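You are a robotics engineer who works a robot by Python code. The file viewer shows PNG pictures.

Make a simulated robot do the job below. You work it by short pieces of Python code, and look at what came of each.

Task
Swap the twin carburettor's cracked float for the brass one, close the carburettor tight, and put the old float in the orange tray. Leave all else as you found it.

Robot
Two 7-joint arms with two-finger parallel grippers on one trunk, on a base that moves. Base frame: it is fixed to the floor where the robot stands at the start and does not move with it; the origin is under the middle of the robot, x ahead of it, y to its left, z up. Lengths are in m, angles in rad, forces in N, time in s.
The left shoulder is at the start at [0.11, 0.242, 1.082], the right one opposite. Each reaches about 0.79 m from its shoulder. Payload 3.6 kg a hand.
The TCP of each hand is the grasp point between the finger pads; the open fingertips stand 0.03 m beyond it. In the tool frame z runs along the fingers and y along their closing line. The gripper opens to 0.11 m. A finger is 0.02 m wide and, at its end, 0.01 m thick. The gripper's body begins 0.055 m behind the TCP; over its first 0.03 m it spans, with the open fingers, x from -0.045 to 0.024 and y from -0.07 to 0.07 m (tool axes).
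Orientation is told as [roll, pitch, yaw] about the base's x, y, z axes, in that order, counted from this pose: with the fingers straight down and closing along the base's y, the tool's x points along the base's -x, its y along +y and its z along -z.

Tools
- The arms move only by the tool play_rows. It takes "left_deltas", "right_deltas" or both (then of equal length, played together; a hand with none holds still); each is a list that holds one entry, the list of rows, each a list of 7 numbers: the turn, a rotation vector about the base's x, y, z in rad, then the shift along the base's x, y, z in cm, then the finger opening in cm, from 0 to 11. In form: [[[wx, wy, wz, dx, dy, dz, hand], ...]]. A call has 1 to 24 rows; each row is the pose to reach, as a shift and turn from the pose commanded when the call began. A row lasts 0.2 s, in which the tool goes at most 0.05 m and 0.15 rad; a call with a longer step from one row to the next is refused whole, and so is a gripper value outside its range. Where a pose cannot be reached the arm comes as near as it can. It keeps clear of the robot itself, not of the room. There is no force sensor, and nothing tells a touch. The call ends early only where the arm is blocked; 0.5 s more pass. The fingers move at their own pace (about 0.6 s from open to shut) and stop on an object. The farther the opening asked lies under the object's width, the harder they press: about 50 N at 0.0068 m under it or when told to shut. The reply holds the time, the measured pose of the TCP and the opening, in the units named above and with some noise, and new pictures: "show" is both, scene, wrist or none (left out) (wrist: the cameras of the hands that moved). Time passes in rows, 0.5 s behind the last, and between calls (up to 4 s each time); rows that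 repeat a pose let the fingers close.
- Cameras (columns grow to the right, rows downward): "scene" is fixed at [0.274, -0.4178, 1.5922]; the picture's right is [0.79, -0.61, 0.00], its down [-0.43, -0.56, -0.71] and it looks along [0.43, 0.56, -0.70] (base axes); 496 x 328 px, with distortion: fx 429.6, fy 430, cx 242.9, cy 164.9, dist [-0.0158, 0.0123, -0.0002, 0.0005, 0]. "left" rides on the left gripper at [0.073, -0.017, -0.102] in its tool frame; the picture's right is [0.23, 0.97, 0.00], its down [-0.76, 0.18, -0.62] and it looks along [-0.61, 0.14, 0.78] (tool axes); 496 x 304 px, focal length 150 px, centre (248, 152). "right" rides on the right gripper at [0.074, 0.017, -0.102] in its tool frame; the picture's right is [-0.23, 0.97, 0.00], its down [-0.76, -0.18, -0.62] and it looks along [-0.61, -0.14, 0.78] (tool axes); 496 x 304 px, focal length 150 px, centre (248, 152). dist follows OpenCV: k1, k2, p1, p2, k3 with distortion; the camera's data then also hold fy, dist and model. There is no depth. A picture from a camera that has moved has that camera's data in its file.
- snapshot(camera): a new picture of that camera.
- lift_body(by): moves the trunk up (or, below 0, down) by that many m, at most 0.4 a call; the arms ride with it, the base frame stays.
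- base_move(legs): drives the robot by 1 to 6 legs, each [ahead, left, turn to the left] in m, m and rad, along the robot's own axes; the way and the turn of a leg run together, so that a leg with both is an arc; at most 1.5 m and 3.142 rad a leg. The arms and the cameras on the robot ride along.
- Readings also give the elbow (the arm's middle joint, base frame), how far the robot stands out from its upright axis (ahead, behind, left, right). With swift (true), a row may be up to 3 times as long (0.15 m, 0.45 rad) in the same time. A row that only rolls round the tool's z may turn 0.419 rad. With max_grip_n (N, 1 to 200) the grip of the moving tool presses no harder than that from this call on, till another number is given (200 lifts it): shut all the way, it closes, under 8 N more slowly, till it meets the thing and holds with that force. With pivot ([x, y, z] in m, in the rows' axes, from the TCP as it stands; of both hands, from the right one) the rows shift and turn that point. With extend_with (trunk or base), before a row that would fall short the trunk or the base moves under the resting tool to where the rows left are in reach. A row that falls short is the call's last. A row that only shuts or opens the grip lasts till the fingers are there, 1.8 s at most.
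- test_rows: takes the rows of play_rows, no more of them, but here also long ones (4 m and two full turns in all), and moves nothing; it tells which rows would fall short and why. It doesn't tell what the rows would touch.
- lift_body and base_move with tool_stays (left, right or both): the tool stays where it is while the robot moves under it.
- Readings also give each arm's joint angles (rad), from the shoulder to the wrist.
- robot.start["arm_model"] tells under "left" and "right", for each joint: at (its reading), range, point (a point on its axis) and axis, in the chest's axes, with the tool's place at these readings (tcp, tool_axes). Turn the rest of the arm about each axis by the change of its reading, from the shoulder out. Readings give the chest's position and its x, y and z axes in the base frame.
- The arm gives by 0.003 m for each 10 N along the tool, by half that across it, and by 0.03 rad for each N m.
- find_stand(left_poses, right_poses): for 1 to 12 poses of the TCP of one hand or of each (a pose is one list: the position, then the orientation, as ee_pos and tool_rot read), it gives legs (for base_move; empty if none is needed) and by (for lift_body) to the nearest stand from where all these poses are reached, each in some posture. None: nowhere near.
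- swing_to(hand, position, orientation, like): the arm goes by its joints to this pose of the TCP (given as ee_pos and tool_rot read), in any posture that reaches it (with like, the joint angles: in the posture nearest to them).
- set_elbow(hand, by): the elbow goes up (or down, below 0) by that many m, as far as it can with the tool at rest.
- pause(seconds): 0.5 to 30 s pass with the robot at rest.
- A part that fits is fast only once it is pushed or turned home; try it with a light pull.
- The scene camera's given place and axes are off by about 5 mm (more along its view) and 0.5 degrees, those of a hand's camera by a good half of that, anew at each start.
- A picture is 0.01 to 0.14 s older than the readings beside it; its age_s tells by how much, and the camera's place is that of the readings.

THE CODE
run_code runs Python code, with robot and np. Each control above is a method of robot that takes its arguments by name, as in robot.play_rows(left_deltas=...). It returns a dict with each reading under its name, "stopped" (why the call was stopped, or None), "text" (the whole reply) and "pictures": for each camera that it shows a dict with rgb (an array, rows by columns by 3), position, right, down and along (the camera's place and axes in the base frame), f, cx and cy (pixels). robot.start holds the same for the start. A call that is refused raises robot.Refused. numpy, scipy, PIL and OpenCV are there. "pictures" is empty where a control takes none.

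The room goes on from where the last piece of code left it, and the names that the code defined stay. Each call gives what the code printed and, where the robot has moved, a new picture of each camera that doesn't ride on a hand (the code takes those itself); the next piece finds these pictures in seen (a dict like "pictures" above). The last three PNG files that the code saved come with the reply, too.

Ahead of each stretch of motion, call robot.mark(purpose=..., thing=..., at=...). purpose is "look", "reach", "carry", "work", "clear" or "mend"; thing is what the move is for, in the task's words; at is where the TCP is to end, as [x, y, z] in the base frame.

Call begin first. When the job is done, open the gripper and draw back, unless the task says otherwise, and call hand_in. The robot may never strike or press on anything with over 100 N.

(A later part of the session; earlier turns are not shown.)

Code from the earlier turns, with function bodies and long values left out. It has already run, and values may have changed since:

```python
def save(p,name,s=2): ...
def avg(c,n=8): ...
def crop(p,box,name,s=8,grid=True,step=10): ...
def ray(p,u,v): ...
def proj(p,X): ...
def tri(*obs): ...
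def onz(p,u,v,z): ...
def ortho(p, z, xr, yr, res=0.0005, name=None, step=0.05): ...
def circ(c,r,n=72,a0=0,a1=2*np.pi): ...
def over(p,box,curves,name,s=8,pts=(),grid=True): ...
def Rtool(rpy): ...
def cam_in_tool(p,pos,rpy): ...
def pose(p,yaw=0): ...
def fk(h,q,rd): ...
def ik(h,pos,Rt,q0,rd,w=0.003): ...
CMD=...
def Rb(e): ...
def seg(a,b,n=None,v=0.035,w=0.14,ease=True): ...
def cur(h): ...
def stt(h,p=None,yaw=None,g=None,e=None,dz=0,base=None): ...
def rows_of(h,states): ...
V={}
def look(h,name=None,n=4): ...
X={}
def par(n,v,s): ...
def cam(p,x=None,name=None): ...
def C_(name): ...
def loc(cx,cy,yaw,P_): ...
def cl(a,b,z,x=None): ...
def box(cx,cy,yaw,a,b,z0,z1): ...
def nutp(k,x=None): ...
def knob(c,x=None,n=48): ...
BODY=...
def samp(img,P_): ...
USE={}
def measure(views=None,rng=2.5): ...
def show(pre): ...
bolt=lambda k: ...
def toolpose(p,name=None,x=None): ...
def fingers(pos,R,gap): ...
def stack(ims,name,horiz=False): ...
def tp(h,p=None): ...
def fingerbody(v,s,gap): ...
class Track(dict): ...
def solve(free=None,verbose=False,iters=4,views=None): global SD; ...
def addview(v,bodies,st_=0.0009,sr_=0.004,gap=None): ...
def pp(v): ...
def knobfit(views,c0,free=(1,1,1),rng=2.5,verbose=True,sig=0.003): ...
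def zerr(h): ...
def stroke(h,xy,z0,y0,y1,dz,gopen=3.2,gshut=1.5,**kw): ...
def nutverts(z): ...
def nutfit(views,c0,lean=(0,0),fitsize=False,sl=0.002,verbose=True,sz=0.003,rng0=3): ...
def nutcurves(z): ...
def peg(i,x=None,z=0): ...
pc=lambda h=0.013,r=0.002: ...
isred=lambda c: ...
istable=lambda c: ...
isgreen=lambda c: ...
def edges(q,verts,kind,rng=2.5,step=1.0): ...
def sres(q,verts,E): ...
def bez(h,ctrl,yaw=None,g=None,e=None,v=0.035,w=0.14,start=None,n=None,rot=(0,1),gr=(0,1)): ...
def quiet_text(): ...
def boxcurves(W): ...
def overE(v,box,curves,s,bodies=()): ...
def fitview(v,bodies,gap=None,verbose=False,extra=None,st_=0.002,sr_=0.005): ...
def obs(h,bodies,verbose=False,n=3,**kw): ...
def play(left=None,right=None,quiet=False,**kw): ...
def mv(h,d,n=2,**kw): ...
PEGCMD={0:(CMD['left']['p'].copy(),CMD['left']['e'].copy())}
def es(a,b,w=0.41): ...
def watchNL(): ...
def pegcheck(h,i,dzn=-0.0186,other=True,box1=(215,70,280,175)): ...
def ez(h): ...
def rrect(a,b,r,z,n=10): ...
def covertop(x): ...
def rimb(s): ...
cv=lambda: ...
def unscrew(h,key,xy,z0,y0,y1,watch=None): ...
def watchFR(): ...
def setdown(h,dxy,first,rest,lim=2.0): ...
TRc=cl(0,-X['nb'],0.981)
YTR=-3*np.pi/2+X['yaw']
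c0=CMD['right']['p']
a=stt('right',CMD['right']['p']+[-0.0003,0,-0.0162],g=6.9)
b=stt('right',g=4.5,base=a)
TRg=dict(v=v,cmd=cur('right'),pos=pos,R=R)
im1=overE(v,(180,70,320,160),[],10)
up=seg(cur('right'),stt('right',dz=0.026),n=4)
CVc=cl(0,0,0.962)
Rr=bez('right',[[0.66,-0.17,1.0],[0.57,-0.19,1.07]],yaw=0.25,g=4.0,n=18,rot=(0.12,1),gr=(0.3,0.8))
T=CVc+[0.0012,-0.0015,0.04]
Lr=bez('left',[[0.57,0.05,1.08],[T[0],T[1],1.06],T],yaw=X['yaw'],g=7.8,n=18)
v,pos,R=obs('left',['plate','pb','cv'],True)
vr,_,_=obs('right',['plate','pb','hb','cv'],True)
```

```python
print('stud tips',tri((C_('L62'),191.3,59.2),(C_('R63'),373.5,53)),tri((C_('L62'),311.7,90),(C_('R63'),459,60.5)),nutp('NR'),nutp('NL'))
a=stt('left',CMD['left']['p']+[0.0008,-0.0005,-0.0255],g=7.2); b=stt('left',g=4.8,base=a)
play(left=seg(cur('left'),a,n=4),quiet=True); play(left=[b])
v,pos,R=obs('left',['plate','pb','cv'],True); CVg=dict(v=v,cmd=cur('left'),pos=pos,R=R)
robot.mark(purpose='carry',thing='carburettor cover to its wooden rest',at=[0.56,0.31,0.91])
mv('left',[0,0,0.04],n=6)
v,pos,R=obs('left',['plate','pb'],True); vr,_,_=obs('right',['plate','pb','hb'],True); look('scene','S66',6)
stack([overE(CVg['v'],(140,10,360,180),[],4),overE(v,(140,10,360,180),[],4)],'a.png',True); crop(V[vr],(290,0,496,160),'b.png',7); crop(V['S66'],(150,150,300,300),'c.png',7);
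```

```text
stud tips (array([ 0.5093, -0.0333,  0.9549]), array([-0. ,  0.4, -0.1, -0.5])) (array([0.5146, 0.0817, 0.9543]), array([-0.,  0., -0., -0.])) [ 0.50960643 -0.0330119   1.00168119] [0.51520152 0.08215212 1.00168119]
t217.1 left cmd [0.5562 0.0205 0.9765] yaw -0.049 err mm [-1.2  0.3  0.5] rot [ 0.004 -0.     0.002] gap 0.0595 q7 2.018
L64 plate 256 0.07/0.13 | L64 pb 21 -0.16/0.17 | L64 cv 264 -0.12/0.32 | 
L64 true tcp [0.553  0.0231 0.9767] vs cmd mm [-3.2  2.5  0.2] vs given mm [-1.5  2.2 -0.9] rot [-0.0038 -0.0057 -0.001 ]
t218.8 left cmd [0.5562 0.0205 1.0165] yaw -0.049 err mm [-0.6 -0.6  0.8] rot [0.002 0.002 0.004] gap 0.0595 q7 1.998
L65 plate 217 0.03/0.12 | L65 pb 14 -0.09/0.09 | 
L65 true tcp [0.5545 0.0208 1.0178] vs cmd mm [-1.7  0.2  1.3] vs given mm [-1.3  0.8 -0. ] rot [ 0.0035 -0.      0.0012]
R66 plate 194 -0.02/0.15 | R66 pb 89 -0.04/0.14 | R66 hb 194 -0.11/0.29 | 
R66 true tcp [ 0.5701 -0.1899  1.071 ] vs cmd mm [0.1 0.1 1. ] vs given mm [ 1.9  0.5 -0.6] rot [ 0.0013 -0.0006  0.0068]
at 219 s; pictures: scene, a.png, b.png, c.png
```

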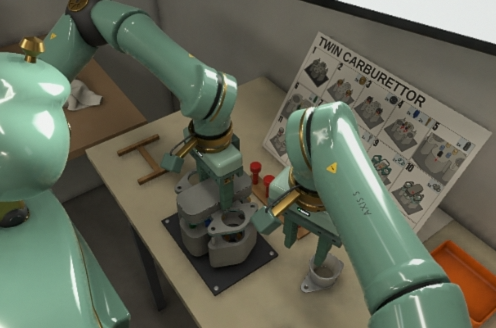

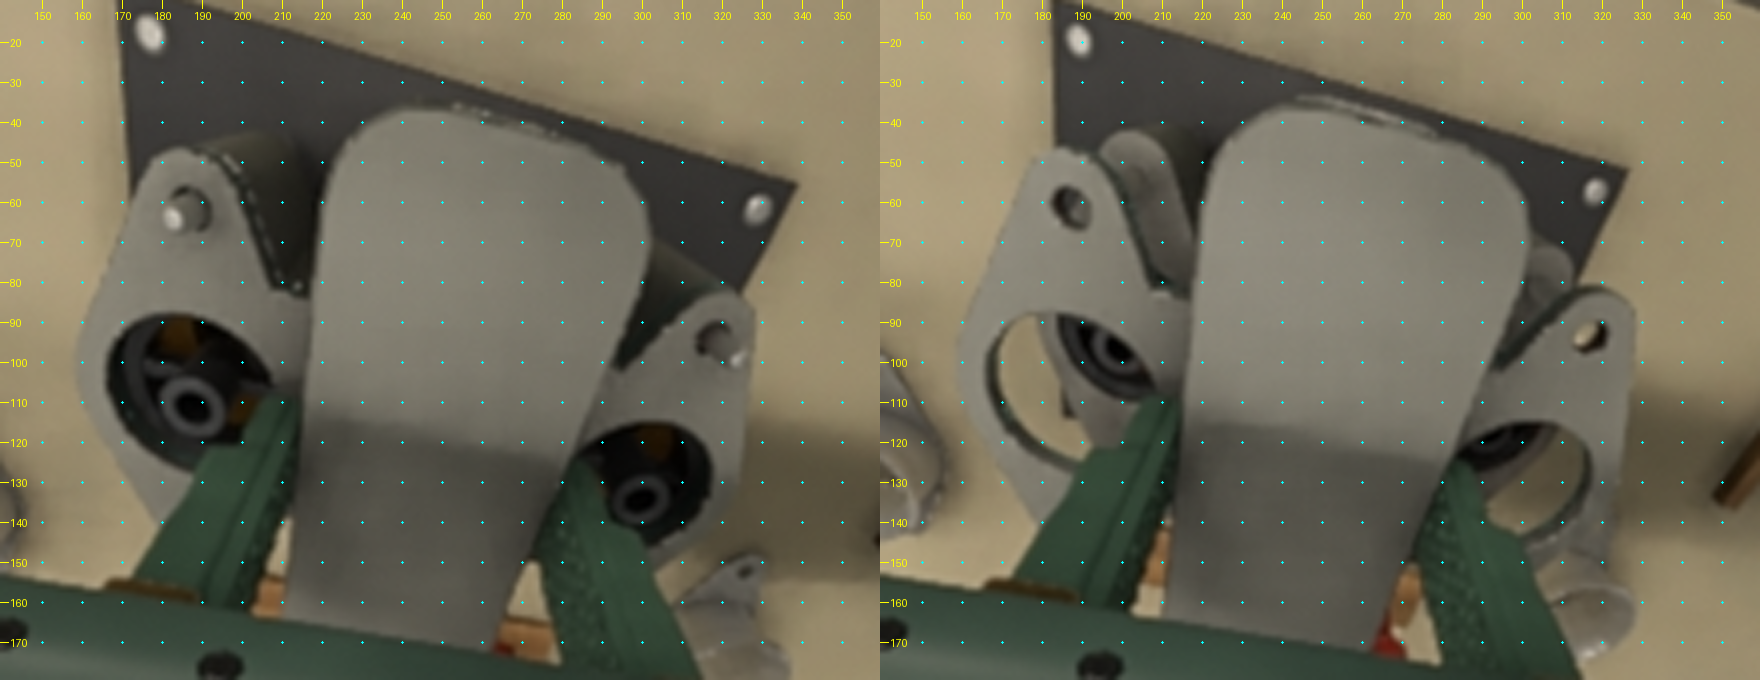

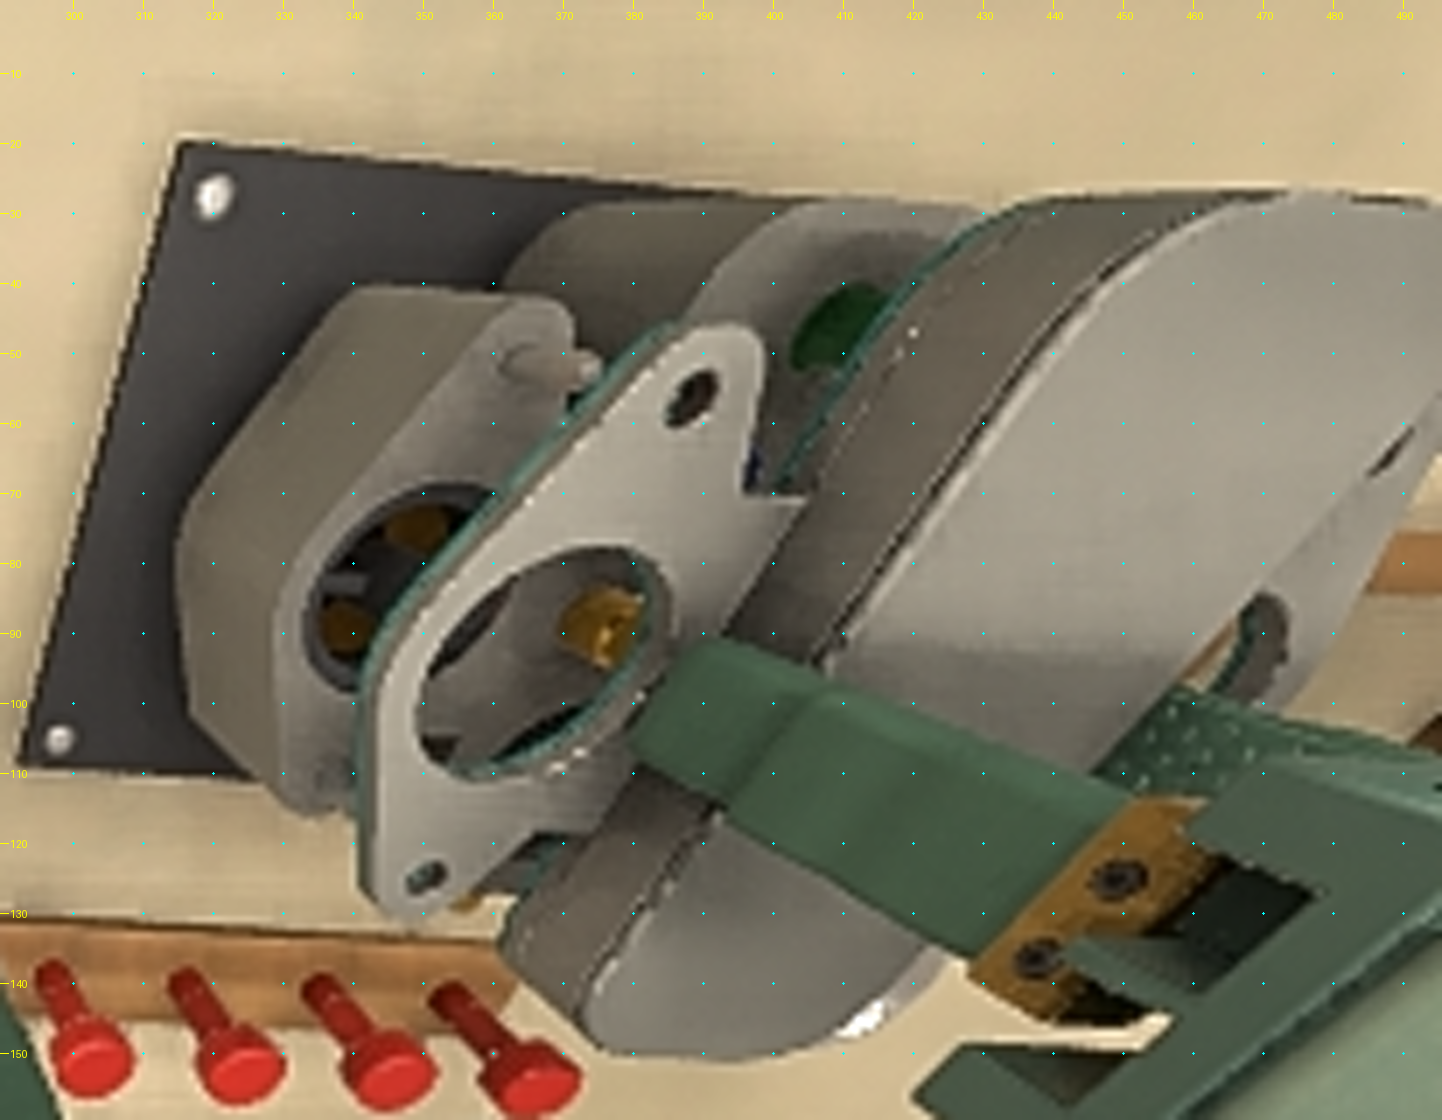

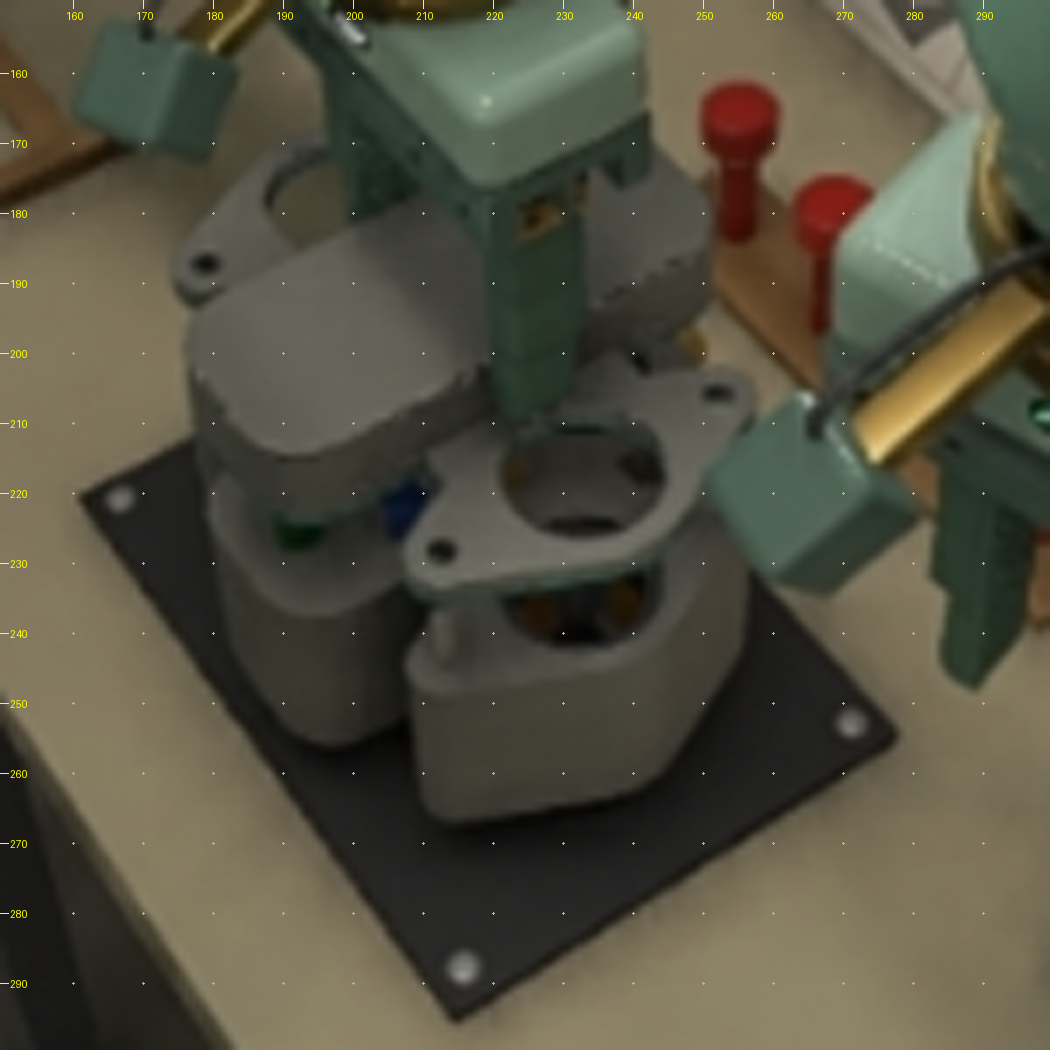

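```python
for n,v_,s in [('h_x',.556,.01),('h_y',.312,.01),('h_yaw',-0.048,.02),('h_s',.058,.004),('h_a',.056,.005),('h_b',.005,.003),('h_h',.012,.006)]: par(n,v_,s)
def rail(s):
    def f(x):
        c=loc(x['h_x'],x['h_y'],x['h_yaw'],[0,s*x['h_s'],0]); return box(c[0],c[1],x['h_yaw'],x['h_a'],x['h_b'],x['zt'],x['zt']+x['h_h'])
    return f
BODY['h1']=(rail(1),'wood'); BODY['h2']=(rail(-1),'wood')
vs=['L0','R0','L1','L2','L7','L39','L37','S44','R1']
addview('S44',[])
for v_ in vs: USE[v_]=list(USE[v_])+['h1','h2']
for rg in(7,5,3,2,1.5): measure(vs,rng=rg); solve(lambda n:n[:2]=='h_',views=vs,iters=3)
show(lambda n:n[:2]=='h_')
hc=lambda:boxcurves(rail(1)(X))+boxcurves(rail(-1)(X))
stack([overE('L39',(250,0,370,90),hc(),7,['h1','h2']),overE('S44',(110,125,190,190),hc(),9,['h1','h2'])],'a.png',True)
overE('L37',(0,0,200,60),hc(),7,['h1','h2']).save('b.png')
```

```text
h_x 0.5584±0.0003, h_y 0.3132±0.0001, h_yaw -0.0510±0.0013, h_s 0.0583±0.0001, h_a 0.0561±0.0003, h_b 0.0058±0.0001, h_h 0.0091±0.0002
at 219 s; pictures: a.png, b.png
```

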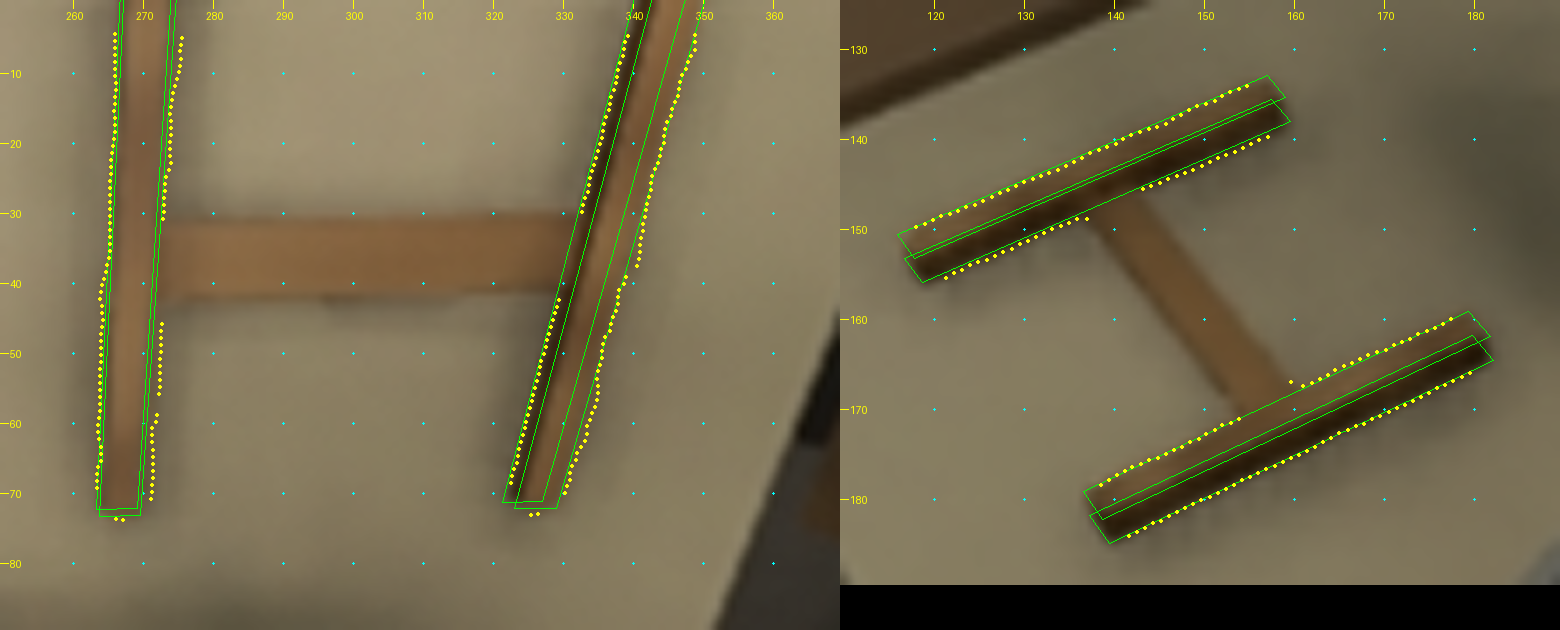

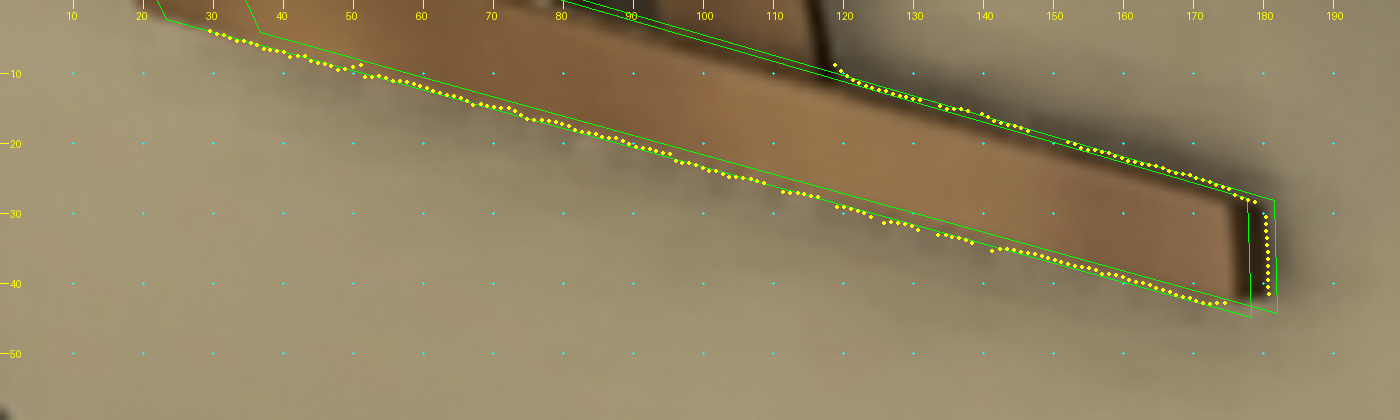

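```python
T=np.array([X['h_x']+0.0015,X['h_y']-0.002,0.909])
rows=bez('left',[[0.557,0.2,1.025],[T[0],T[1]+0.005,1.04],[T[0],T[1],0.97],T],v=0.028)
print(np.array([r[0] for r in rows]).round(3))
play(left=rows); print(ez('left'))
v,pos,R=obs('left',['plate','h1','h2'],True); vr,_,_=obs('right',['plate','pb','hb'],True); look('scene','S68',8)
save(V[v],'a.png',3); crop(V[vr],(290,0,496,160),'b.png',7); crop(V['S68'],(100,110,300,300),'c.png',7);
```

```text
[[0.556 0.035 1.017]
 [0.556 0.05  1.018]
 [0.556 0.066 1.019]
 [0.557 0.085 1.02 ]
 [0.557 0.105 1.021]
 [0.557 0.127 1.022]
 [0.557 0.152 1.022]
 [0.558 0.177 1.022]
 [0.558 0.204 1.021]
 [0.558 0.23  1.019]
 [0.559 0.255 1.013]
 [0.559 0.277 1.004]
 [0.559 0.294 0.99 ]
 [0.56  0.304 0.972]
 [0.56  0.309 0.955]
 [0.56  0.311 0.938]
 [0.56  0.311 0.923]
 [0.56  0.311 0.909]]
t222.7 left cmd [0.5599 0.3112 0.909 ] yaw -0.049 err mm [-1.1  0.9  1.4] rot [0.002 0.002 0.004] gap 0.0595 q7 1.487
1.0462068748212094
L67 plate 220 -0.04/0.07 | L67 h1 11 0.00/0.15 | L67 h2 20 -0.02/0.04 | 
L67 true tcp [0.5563 0.3135 0.9112] vs cmd mm [-3.6  2.3  2.2] vs given mm [-1.6  1.1  1.5] rot [ 0.0037  0.     -0.0027]
R68 plate 182 -0.03/0.15 | R68 pb 94 -0.01/0.15 | R68 hb 194 -0.11/0.25 | 
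R68 true tcp [ 0.57   -0.1891  1.0712] vs cmd mm [-0.   0.9  1.2] vs given mm [ 1.9  0.9 -0.6] rot [-0.0003 -0.0009  0.0066]
at 223 s; pictures: scene, a.png, b.png, c.png
```

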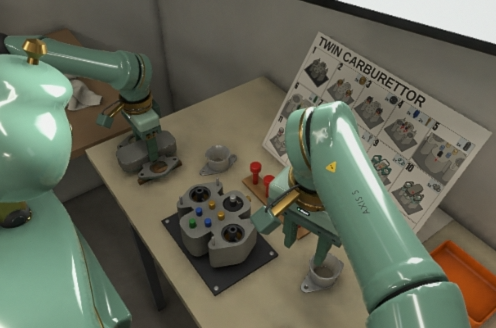

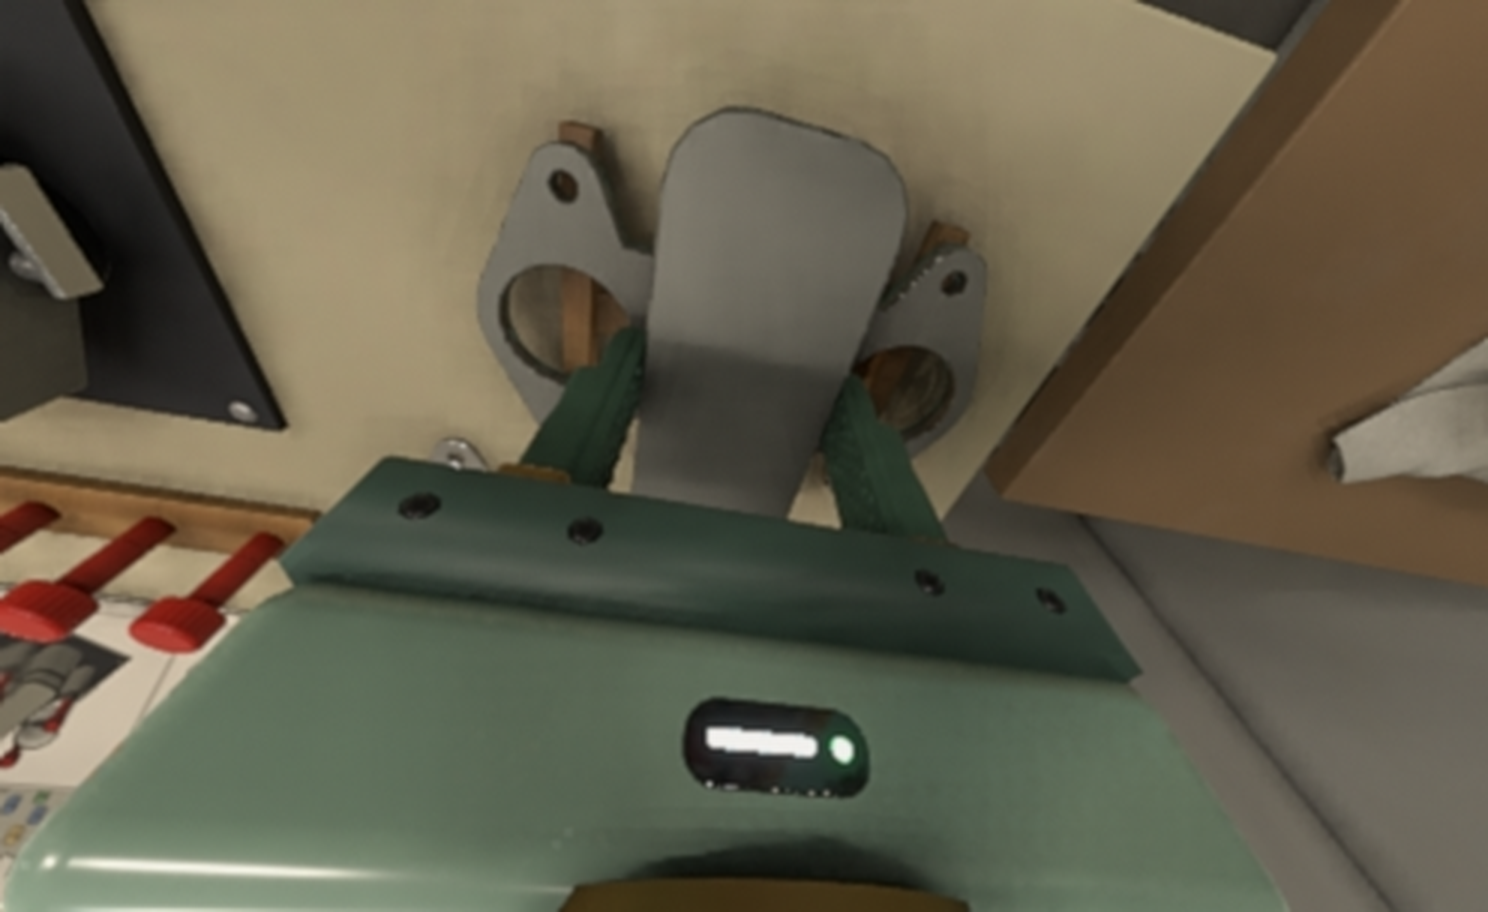

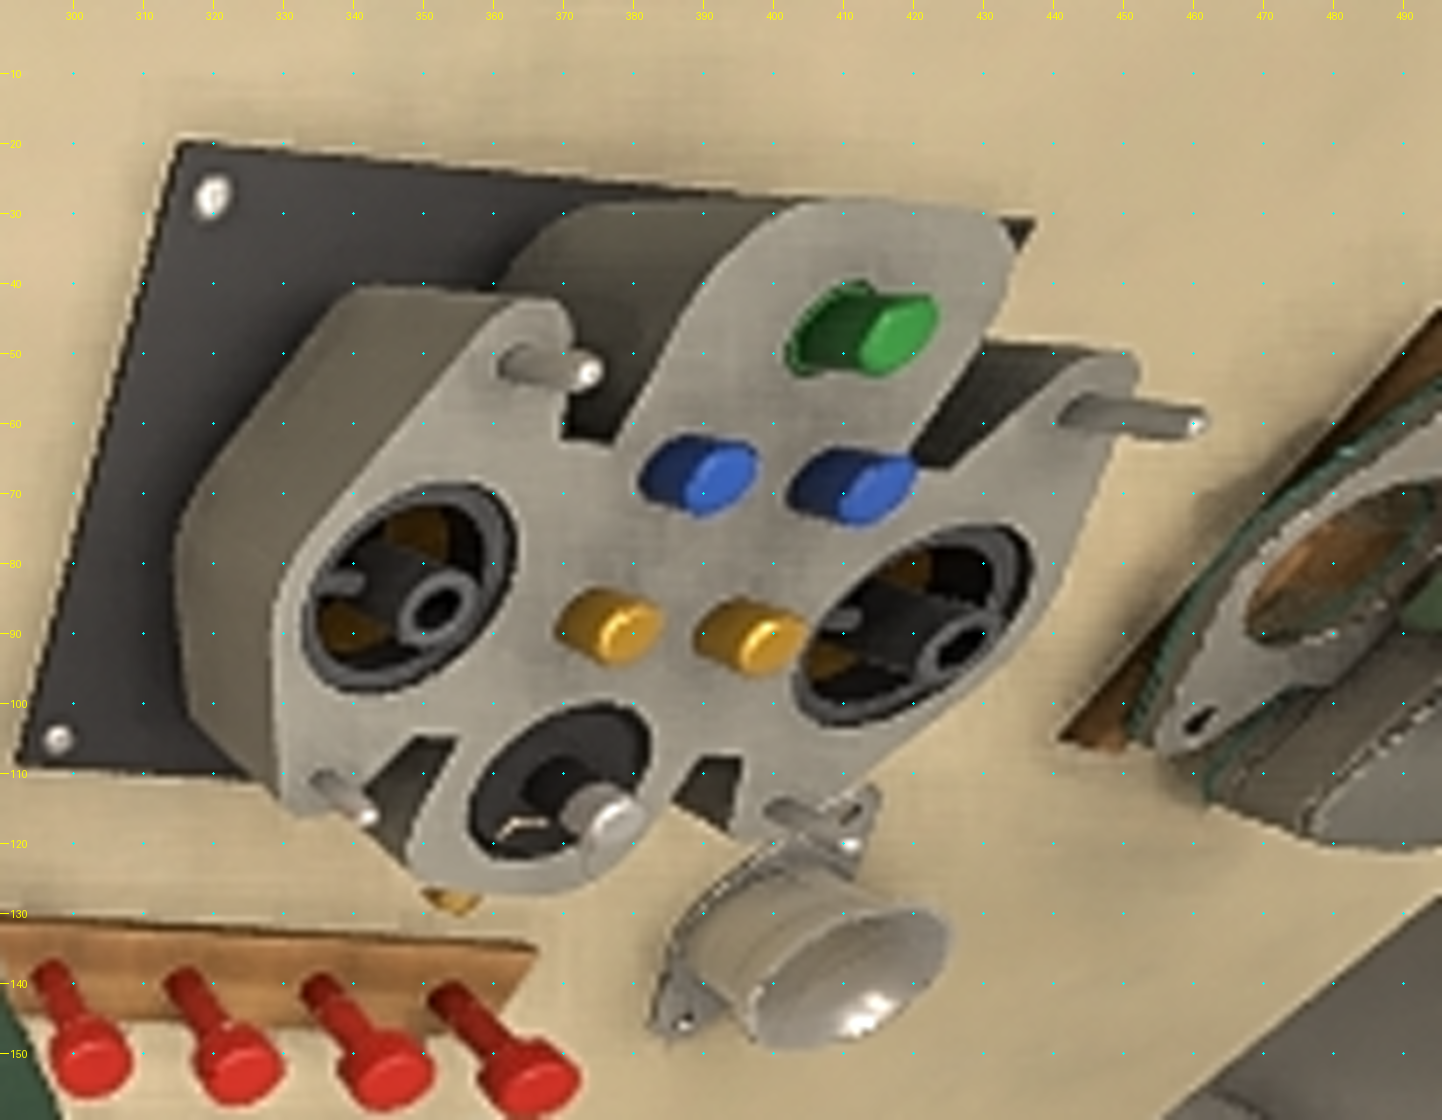

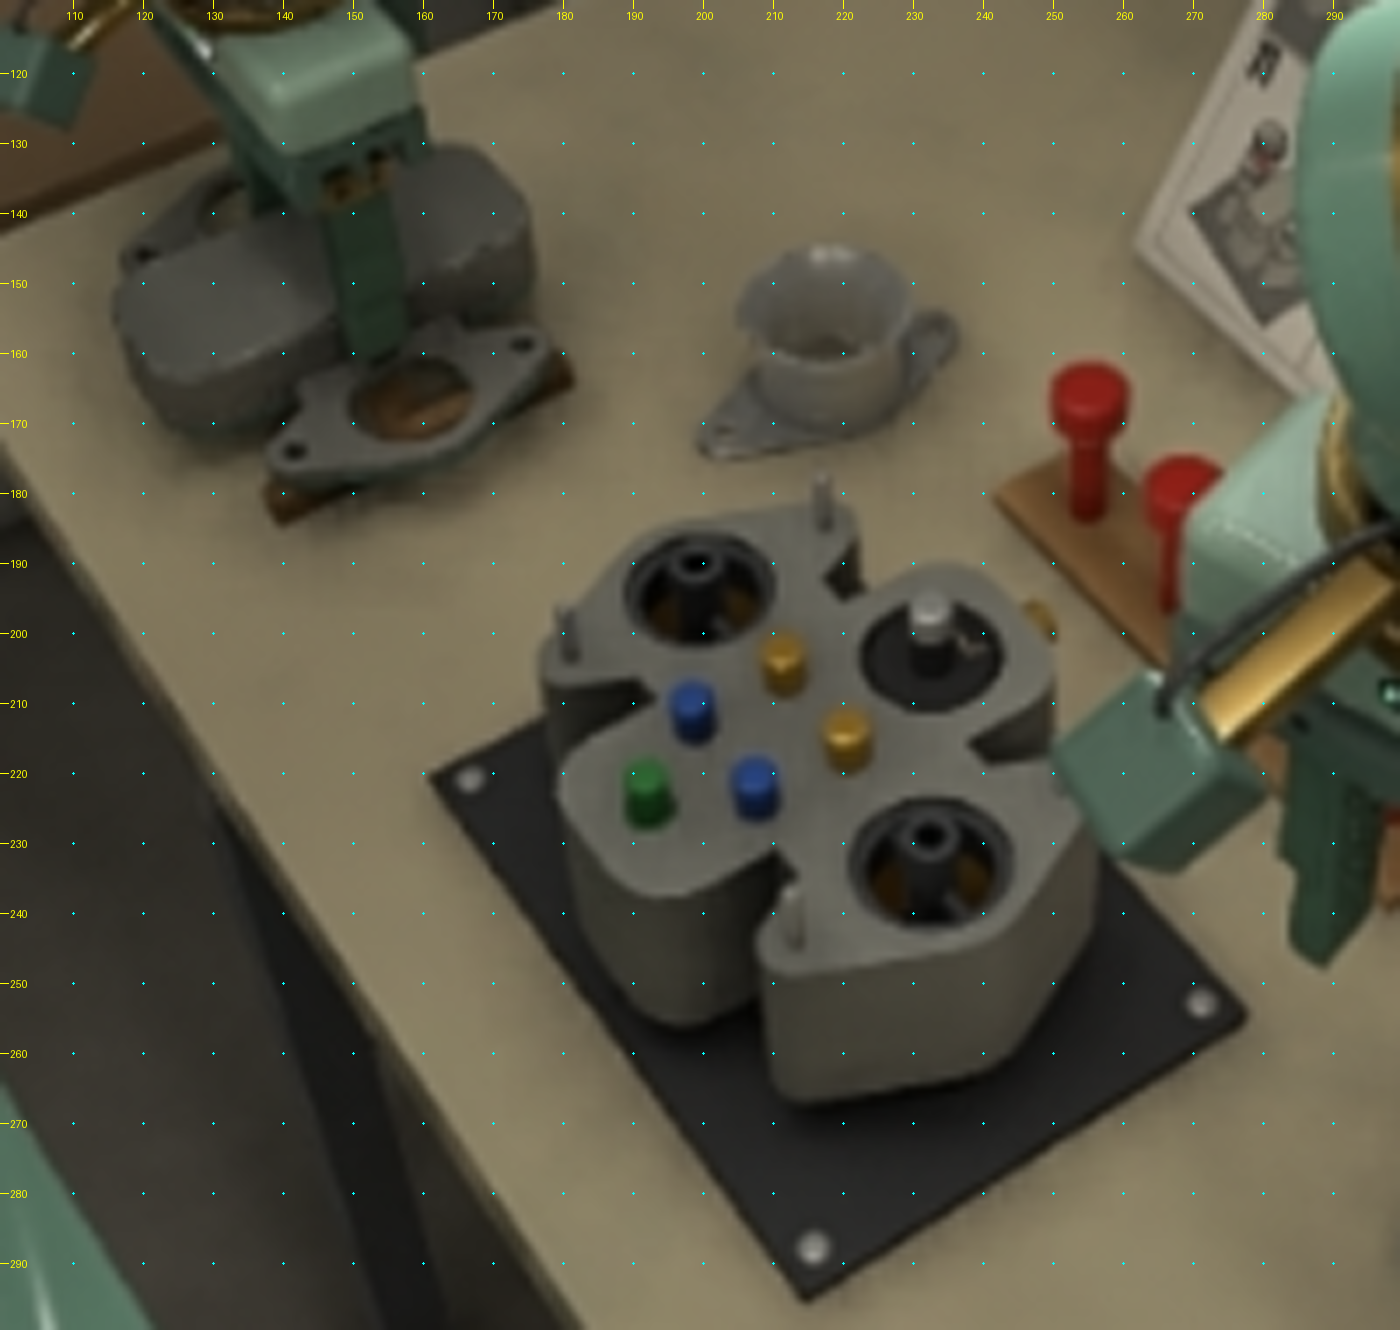

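```python
def tolocal(P_): return loc(0,0,-X['yaw'],np.array(P_)-[X['cx'],X['cy'],0]).round(4)
crop(V['R68'],(345,92,395,135),None,20).save('a.png')
im=crop(V['S68'],(215,185,250,220),None,24); im.save('b.png')
stack([crop(V['R63'],(145,75,185,112),None,18),crop(V['R40'],(365,63,408,100),None,18)],'c.png',True)
q,s=C_('R68'),C_('S68')
for nm,a,b in [('needle top',(377.5,117.3),(232.3,195.8)),('bowl',(369.5,111),(232.5,203)),('brass jet R top',(379.5,90),(220.6,213.3)),('green top',(417.7,47.3),(192,220.7)),('aux R top',(352,86.3),(232.3,229))]:
    P_,e=tri((q,*a),(s,*b)); print(nm,P_,tolocal(P_),e)
```

```text
needle top [0.5952 0.0224 0.9529] [0.0409 0.0019 0.9529] [ 0.   0.1 -0.   0.1]
bowl [0.5921 0.0187 0.9364] [ 0.038  -0.002   0.9364] [ 0.1  0.3 -0.2  0.3]
brass jet R top [0.5546 0.005  0.9486] [ 0.0012 -0.0175  0.9486] [-0. -0.  0. -0.]
green top [0.5033 0.0236 0.9484] [-0.0509 -0.0014  0.9484] [ 0.   0.  -0.   0.1]
aux R top [ 0.5514 -0.0353  0.9455] [-0.     -0.0579  0.9455] [0. 0. 0. 0.]
at 223 s; pictures: a.png, b.png, c.png
```

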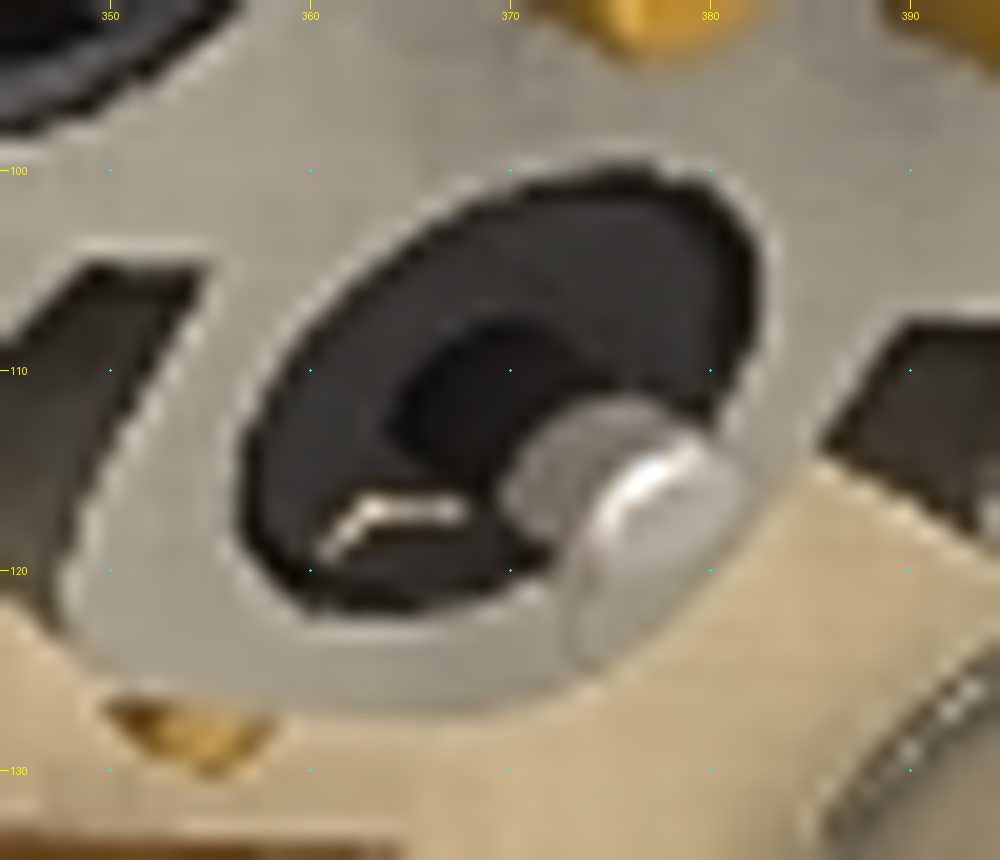

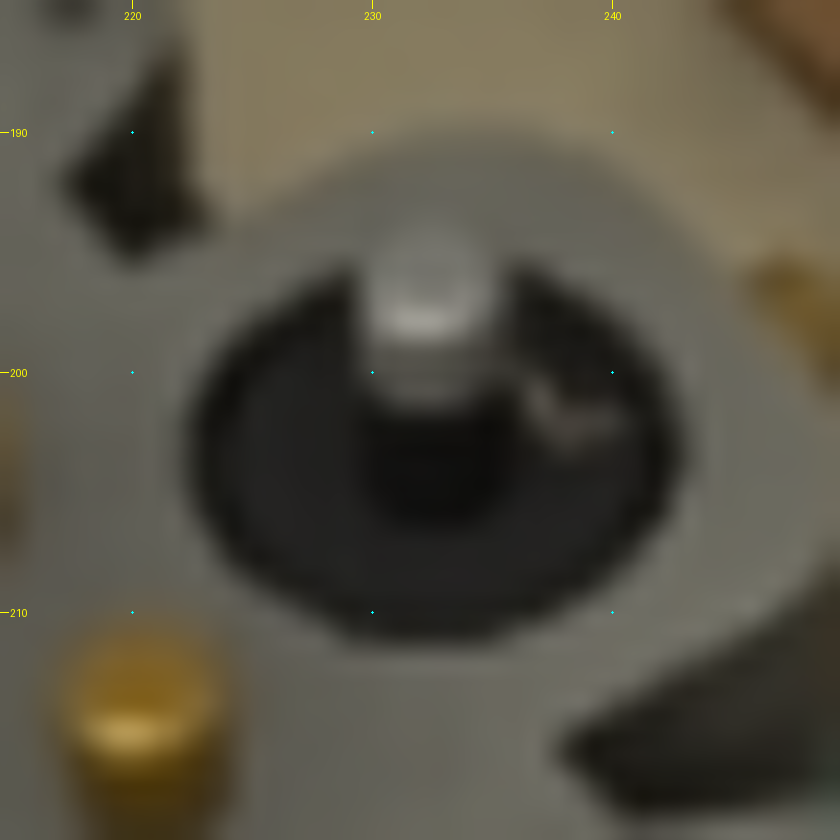

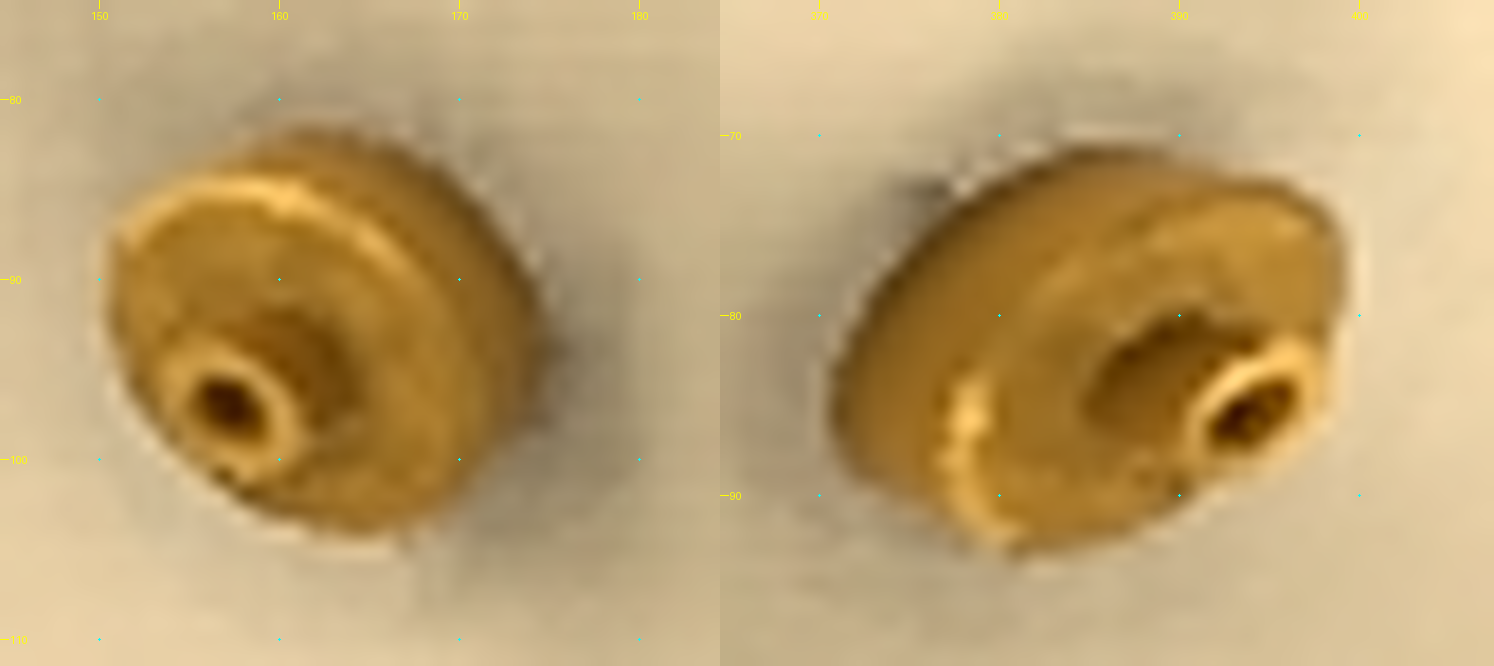

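```python
P_,e=tri((C_('R63'),157.2,97.1),(C_('R40'),394.1,85.4),(C_('R1'),186.3,127.3)); print('brass stem top',P_,e)
for n,v_,s in [('bf_x',P_[0],.003),('bf_y',P_[1],.003),('bf_r',.0175,.003),('bf_h',.02,.005),('bw_x',.04,.003),('bw_r',.0185,.003),('bz',.9345,.003)]: par(n,v_,s)
def floatbody(c,x=None):
    x=x or X; c=np.array(c); r=x['bf_r'];h=x['bf_h']
    return np.vstack([circ(c,r-.0015,40),circ(c+[0,0,.0015],r,40),circ(c+[0,0,h-.0015],r,40),circ(c+[0,0,h],r-.0015,40)])
BODY['bf']=(lambda x:floatbody([x['bf_x'],x['bf_y'],x['zt']],x),'any')
BODY['bw']=(lambda x:circ(cl(x['bw_x'],0,x['bz'],x),x['bw_r'],60),'hole')
for s,nm in[(1,'bL'),(-1,'bR')]: BODY[nm]=((lambda x,s=s:circ(cl(0,s*x['nb'],x['bz'],x),x['bb_r'],60)),'hole')
par('bb_r',.021,.003)
addview('S68',['bw','bL','bR','plate']); USE['R68']=list(USE['R68'])+['bw','bL','bR','bf']
for v_ in['R63','R40','R1']: USE[v_]=list(USE[v_])+['bf']
vs=['R63','R40','R1','R68','S68']
for rg in(3,2,1.5): measure(vs,rng=rg); solve(lambda n:n[:3] in('bf_','bw_','bb_') or n=='bz',views=vs,iters=3)
show(lambda n:n[:3] in('bf_','bw_','bb_') or n=='bz')
c=np.array([X['bf_x'],X['bf_y'],X['zt']]); FC=[circ(c,X['bf_r']),circ(c+[0,0,X['bf_h']],X['bf_r']),circ(c+[0,0,X['bf_h']],.006),circ([c[0],c[1],P_[2]],.006),circ([c[0],c[1],P_[2]],.003)]
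stack([overE('R63',(145,75,185,112),FC,18,['bf']),overE('R40',(365,63,408,100),FC,18,['bf'])],'c.png',True)
b=cl(X['bw_x'],0,X['bz']); NC=[circ(b,X['bw_r']),circ(b,.006),circ(b+[0,0,.012],.006),circ(b+[0,0,.021],.006)]
stack([overE('R68',(345,92,395,135),NC,18,['bw']),overE('S68',(215,185,250,220),NC,20,['bw'])],'a.png',True)
print('needle hole',tri((C_('R63'),147.3,23.8),(C_('R40'),345,125.6),(C_('R1'),172.2,83.3),(C_('R0'),196.4,130.3)))
stack([crop(V['R63'],(130,0,190,55),None,12),crop(V['R40'],(320,100,370,145),None,14)],'b.png',True);
```

```text
brass stem top [ 0.5947 -0.3566  0.8845] [ 0.1 -0.5  0.3 -0.1  0.2  0.2]
bf_x 0.5949±0.0001, bf_y -0.3547±0.0003, bf_r 0.0191±0.0002, bf_h 0.0238±0.0006, bw_x 0.0397±0.0002, bw_r 0.0201±0.0001, bz 0.9340±0.0001, bb_r 0.0216±0.0001
needle hole (array([ 0.4877, -0.3472,  0.8603]), array([-0.1, -0.4,  0.1, -0.4,  0.1,  0.4,  0.2, -0. ]))
at 223 s; pictures: c.png, a.png, b.png
```

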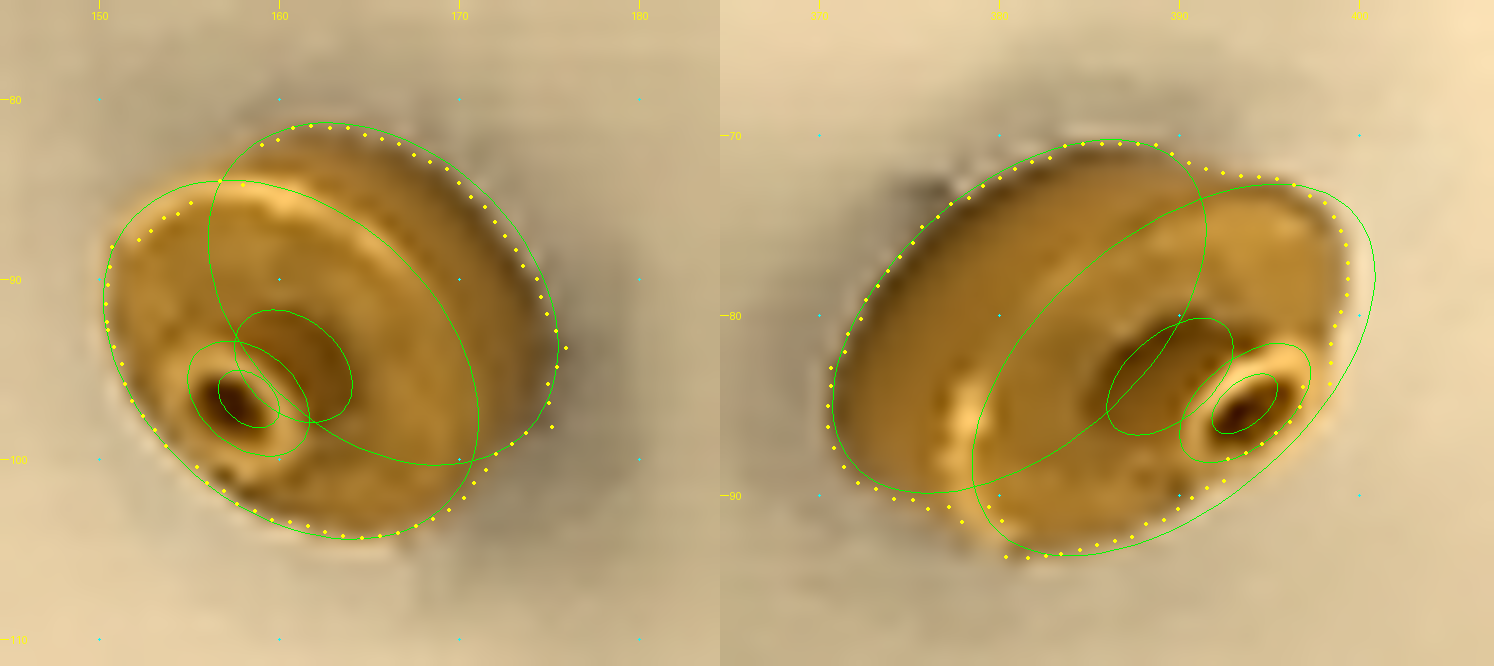

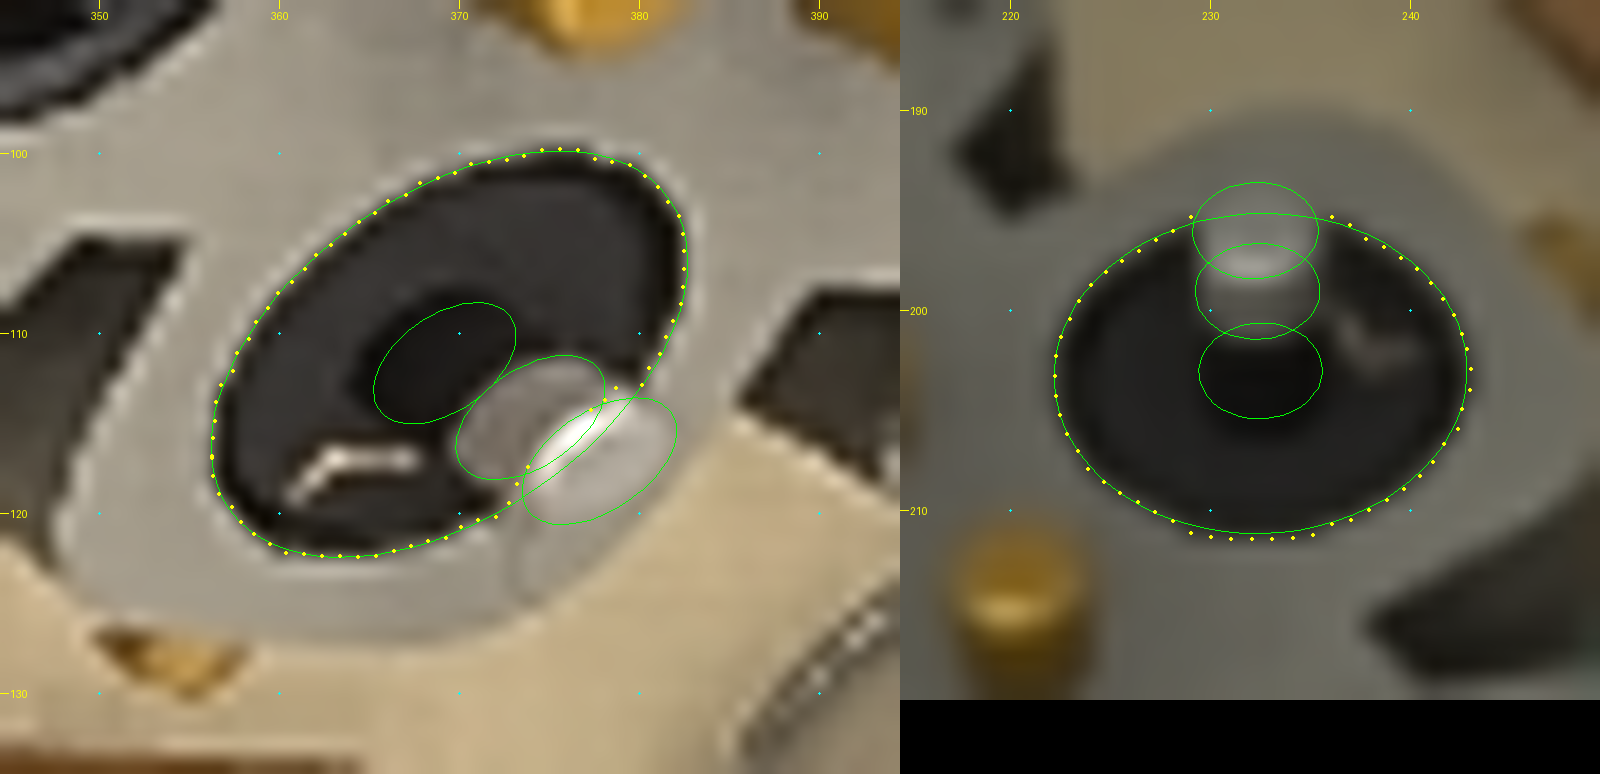

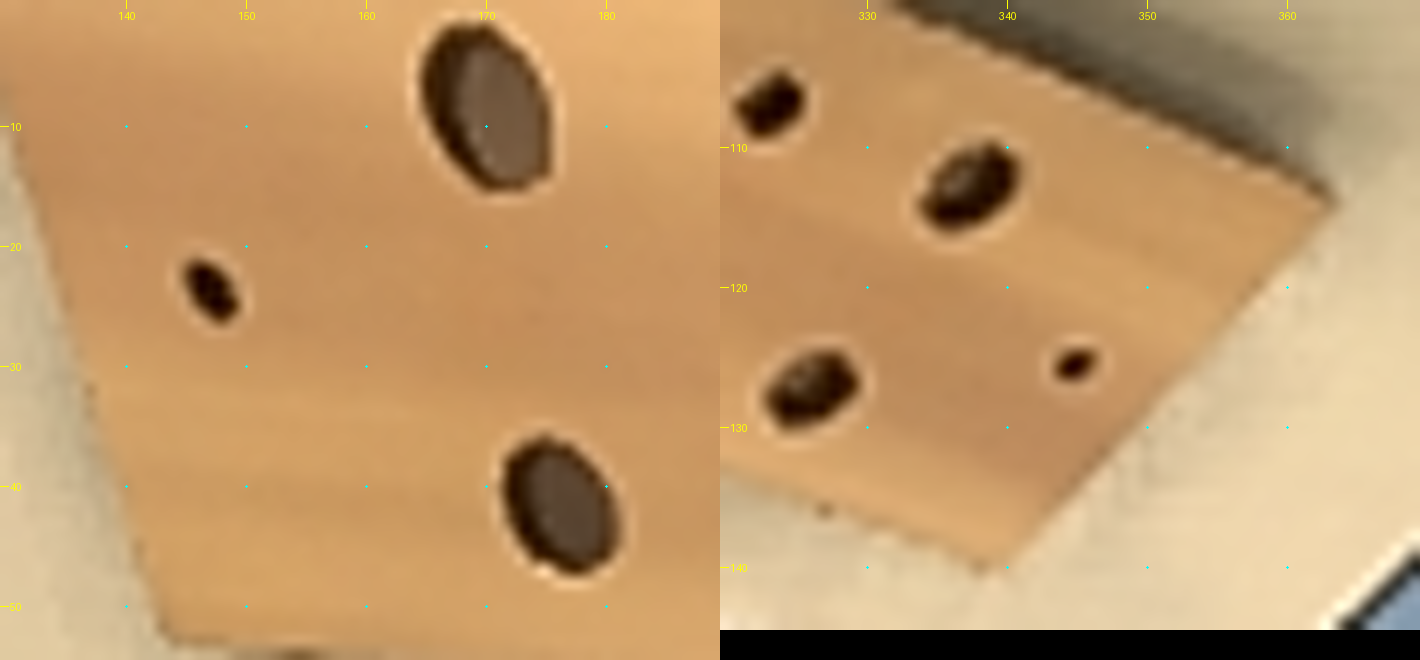

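```python
BW=cl(X['bw_x'],0,X['bz']); print(BW)
robot.mark(purpose='reach',thing='float needle',at=[BW[0],BW[1],0.9765])
T=np.array([BW[0]+0.001,BW[1]+0.0005,0.995])
Rr=bez('right',[[0.585,-0.05,1.075],[T[0],T[1],1.06],T],yaw=-0.7,g=2.8)
Lr=seg(cur('left'),stt('left',CMD['left']['p']+[0.0015,0,-0.0045]),n=4)
play(left=Lr,right=Rr)
CB=['plate','pb','bw','bL','bR']
v,pos,R=obs('right',CB,True); print('bowl - tcp',((BW-pos)*1000).round(1))
NC=[circ(BW,X['bw_r']),circ(BW-[0,0,.002],.0065),circ(BW+[0,0,.011],.006),circ(BW+[0,0,.021],.006)]
overE(v,(200,70,295,160),NC+fingers(pos,R,0.028),13,['bw']).save('a.png'); save(V[v],'b.png',3)
```

```text
[0.59391142 0.02061019 0.93397875]
t225.4 left cmd [0.5614 0.3112 0.9045] yaw -0.049 err mm [-0.6  1.9 -0.5] rot [0.002 0.002 0.004] gap 0.0595 q7 1.48
t225.4 right cmd [0.5949 0.0211 0.995 ] yaw -0.700 err mm [-1.3 -1.5  1. ] rot [-0.     0.006  0.002] gap 0.0279 q7 -1.55
R69 plate 136 -0.04/0.09 | R69 pb 161 -0.21/0.22 | R69 bw 93 -0.02/0.10 | R69 bL 174 0.28/0.28 | R69 bR 102 0.05/0.13 | 
R69 true tcp [0.5931 0.0213 0.9951] vs cmd mm [-1.8  0.2  0.1] vs given mm [ 1.   2.  -0.7] rot [-0.0002  0.0022  0.0033]
bowl - tcp [  0.8  -0.7 -61.1]
at 225 s; pictures: scene, a.png, b.png
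```

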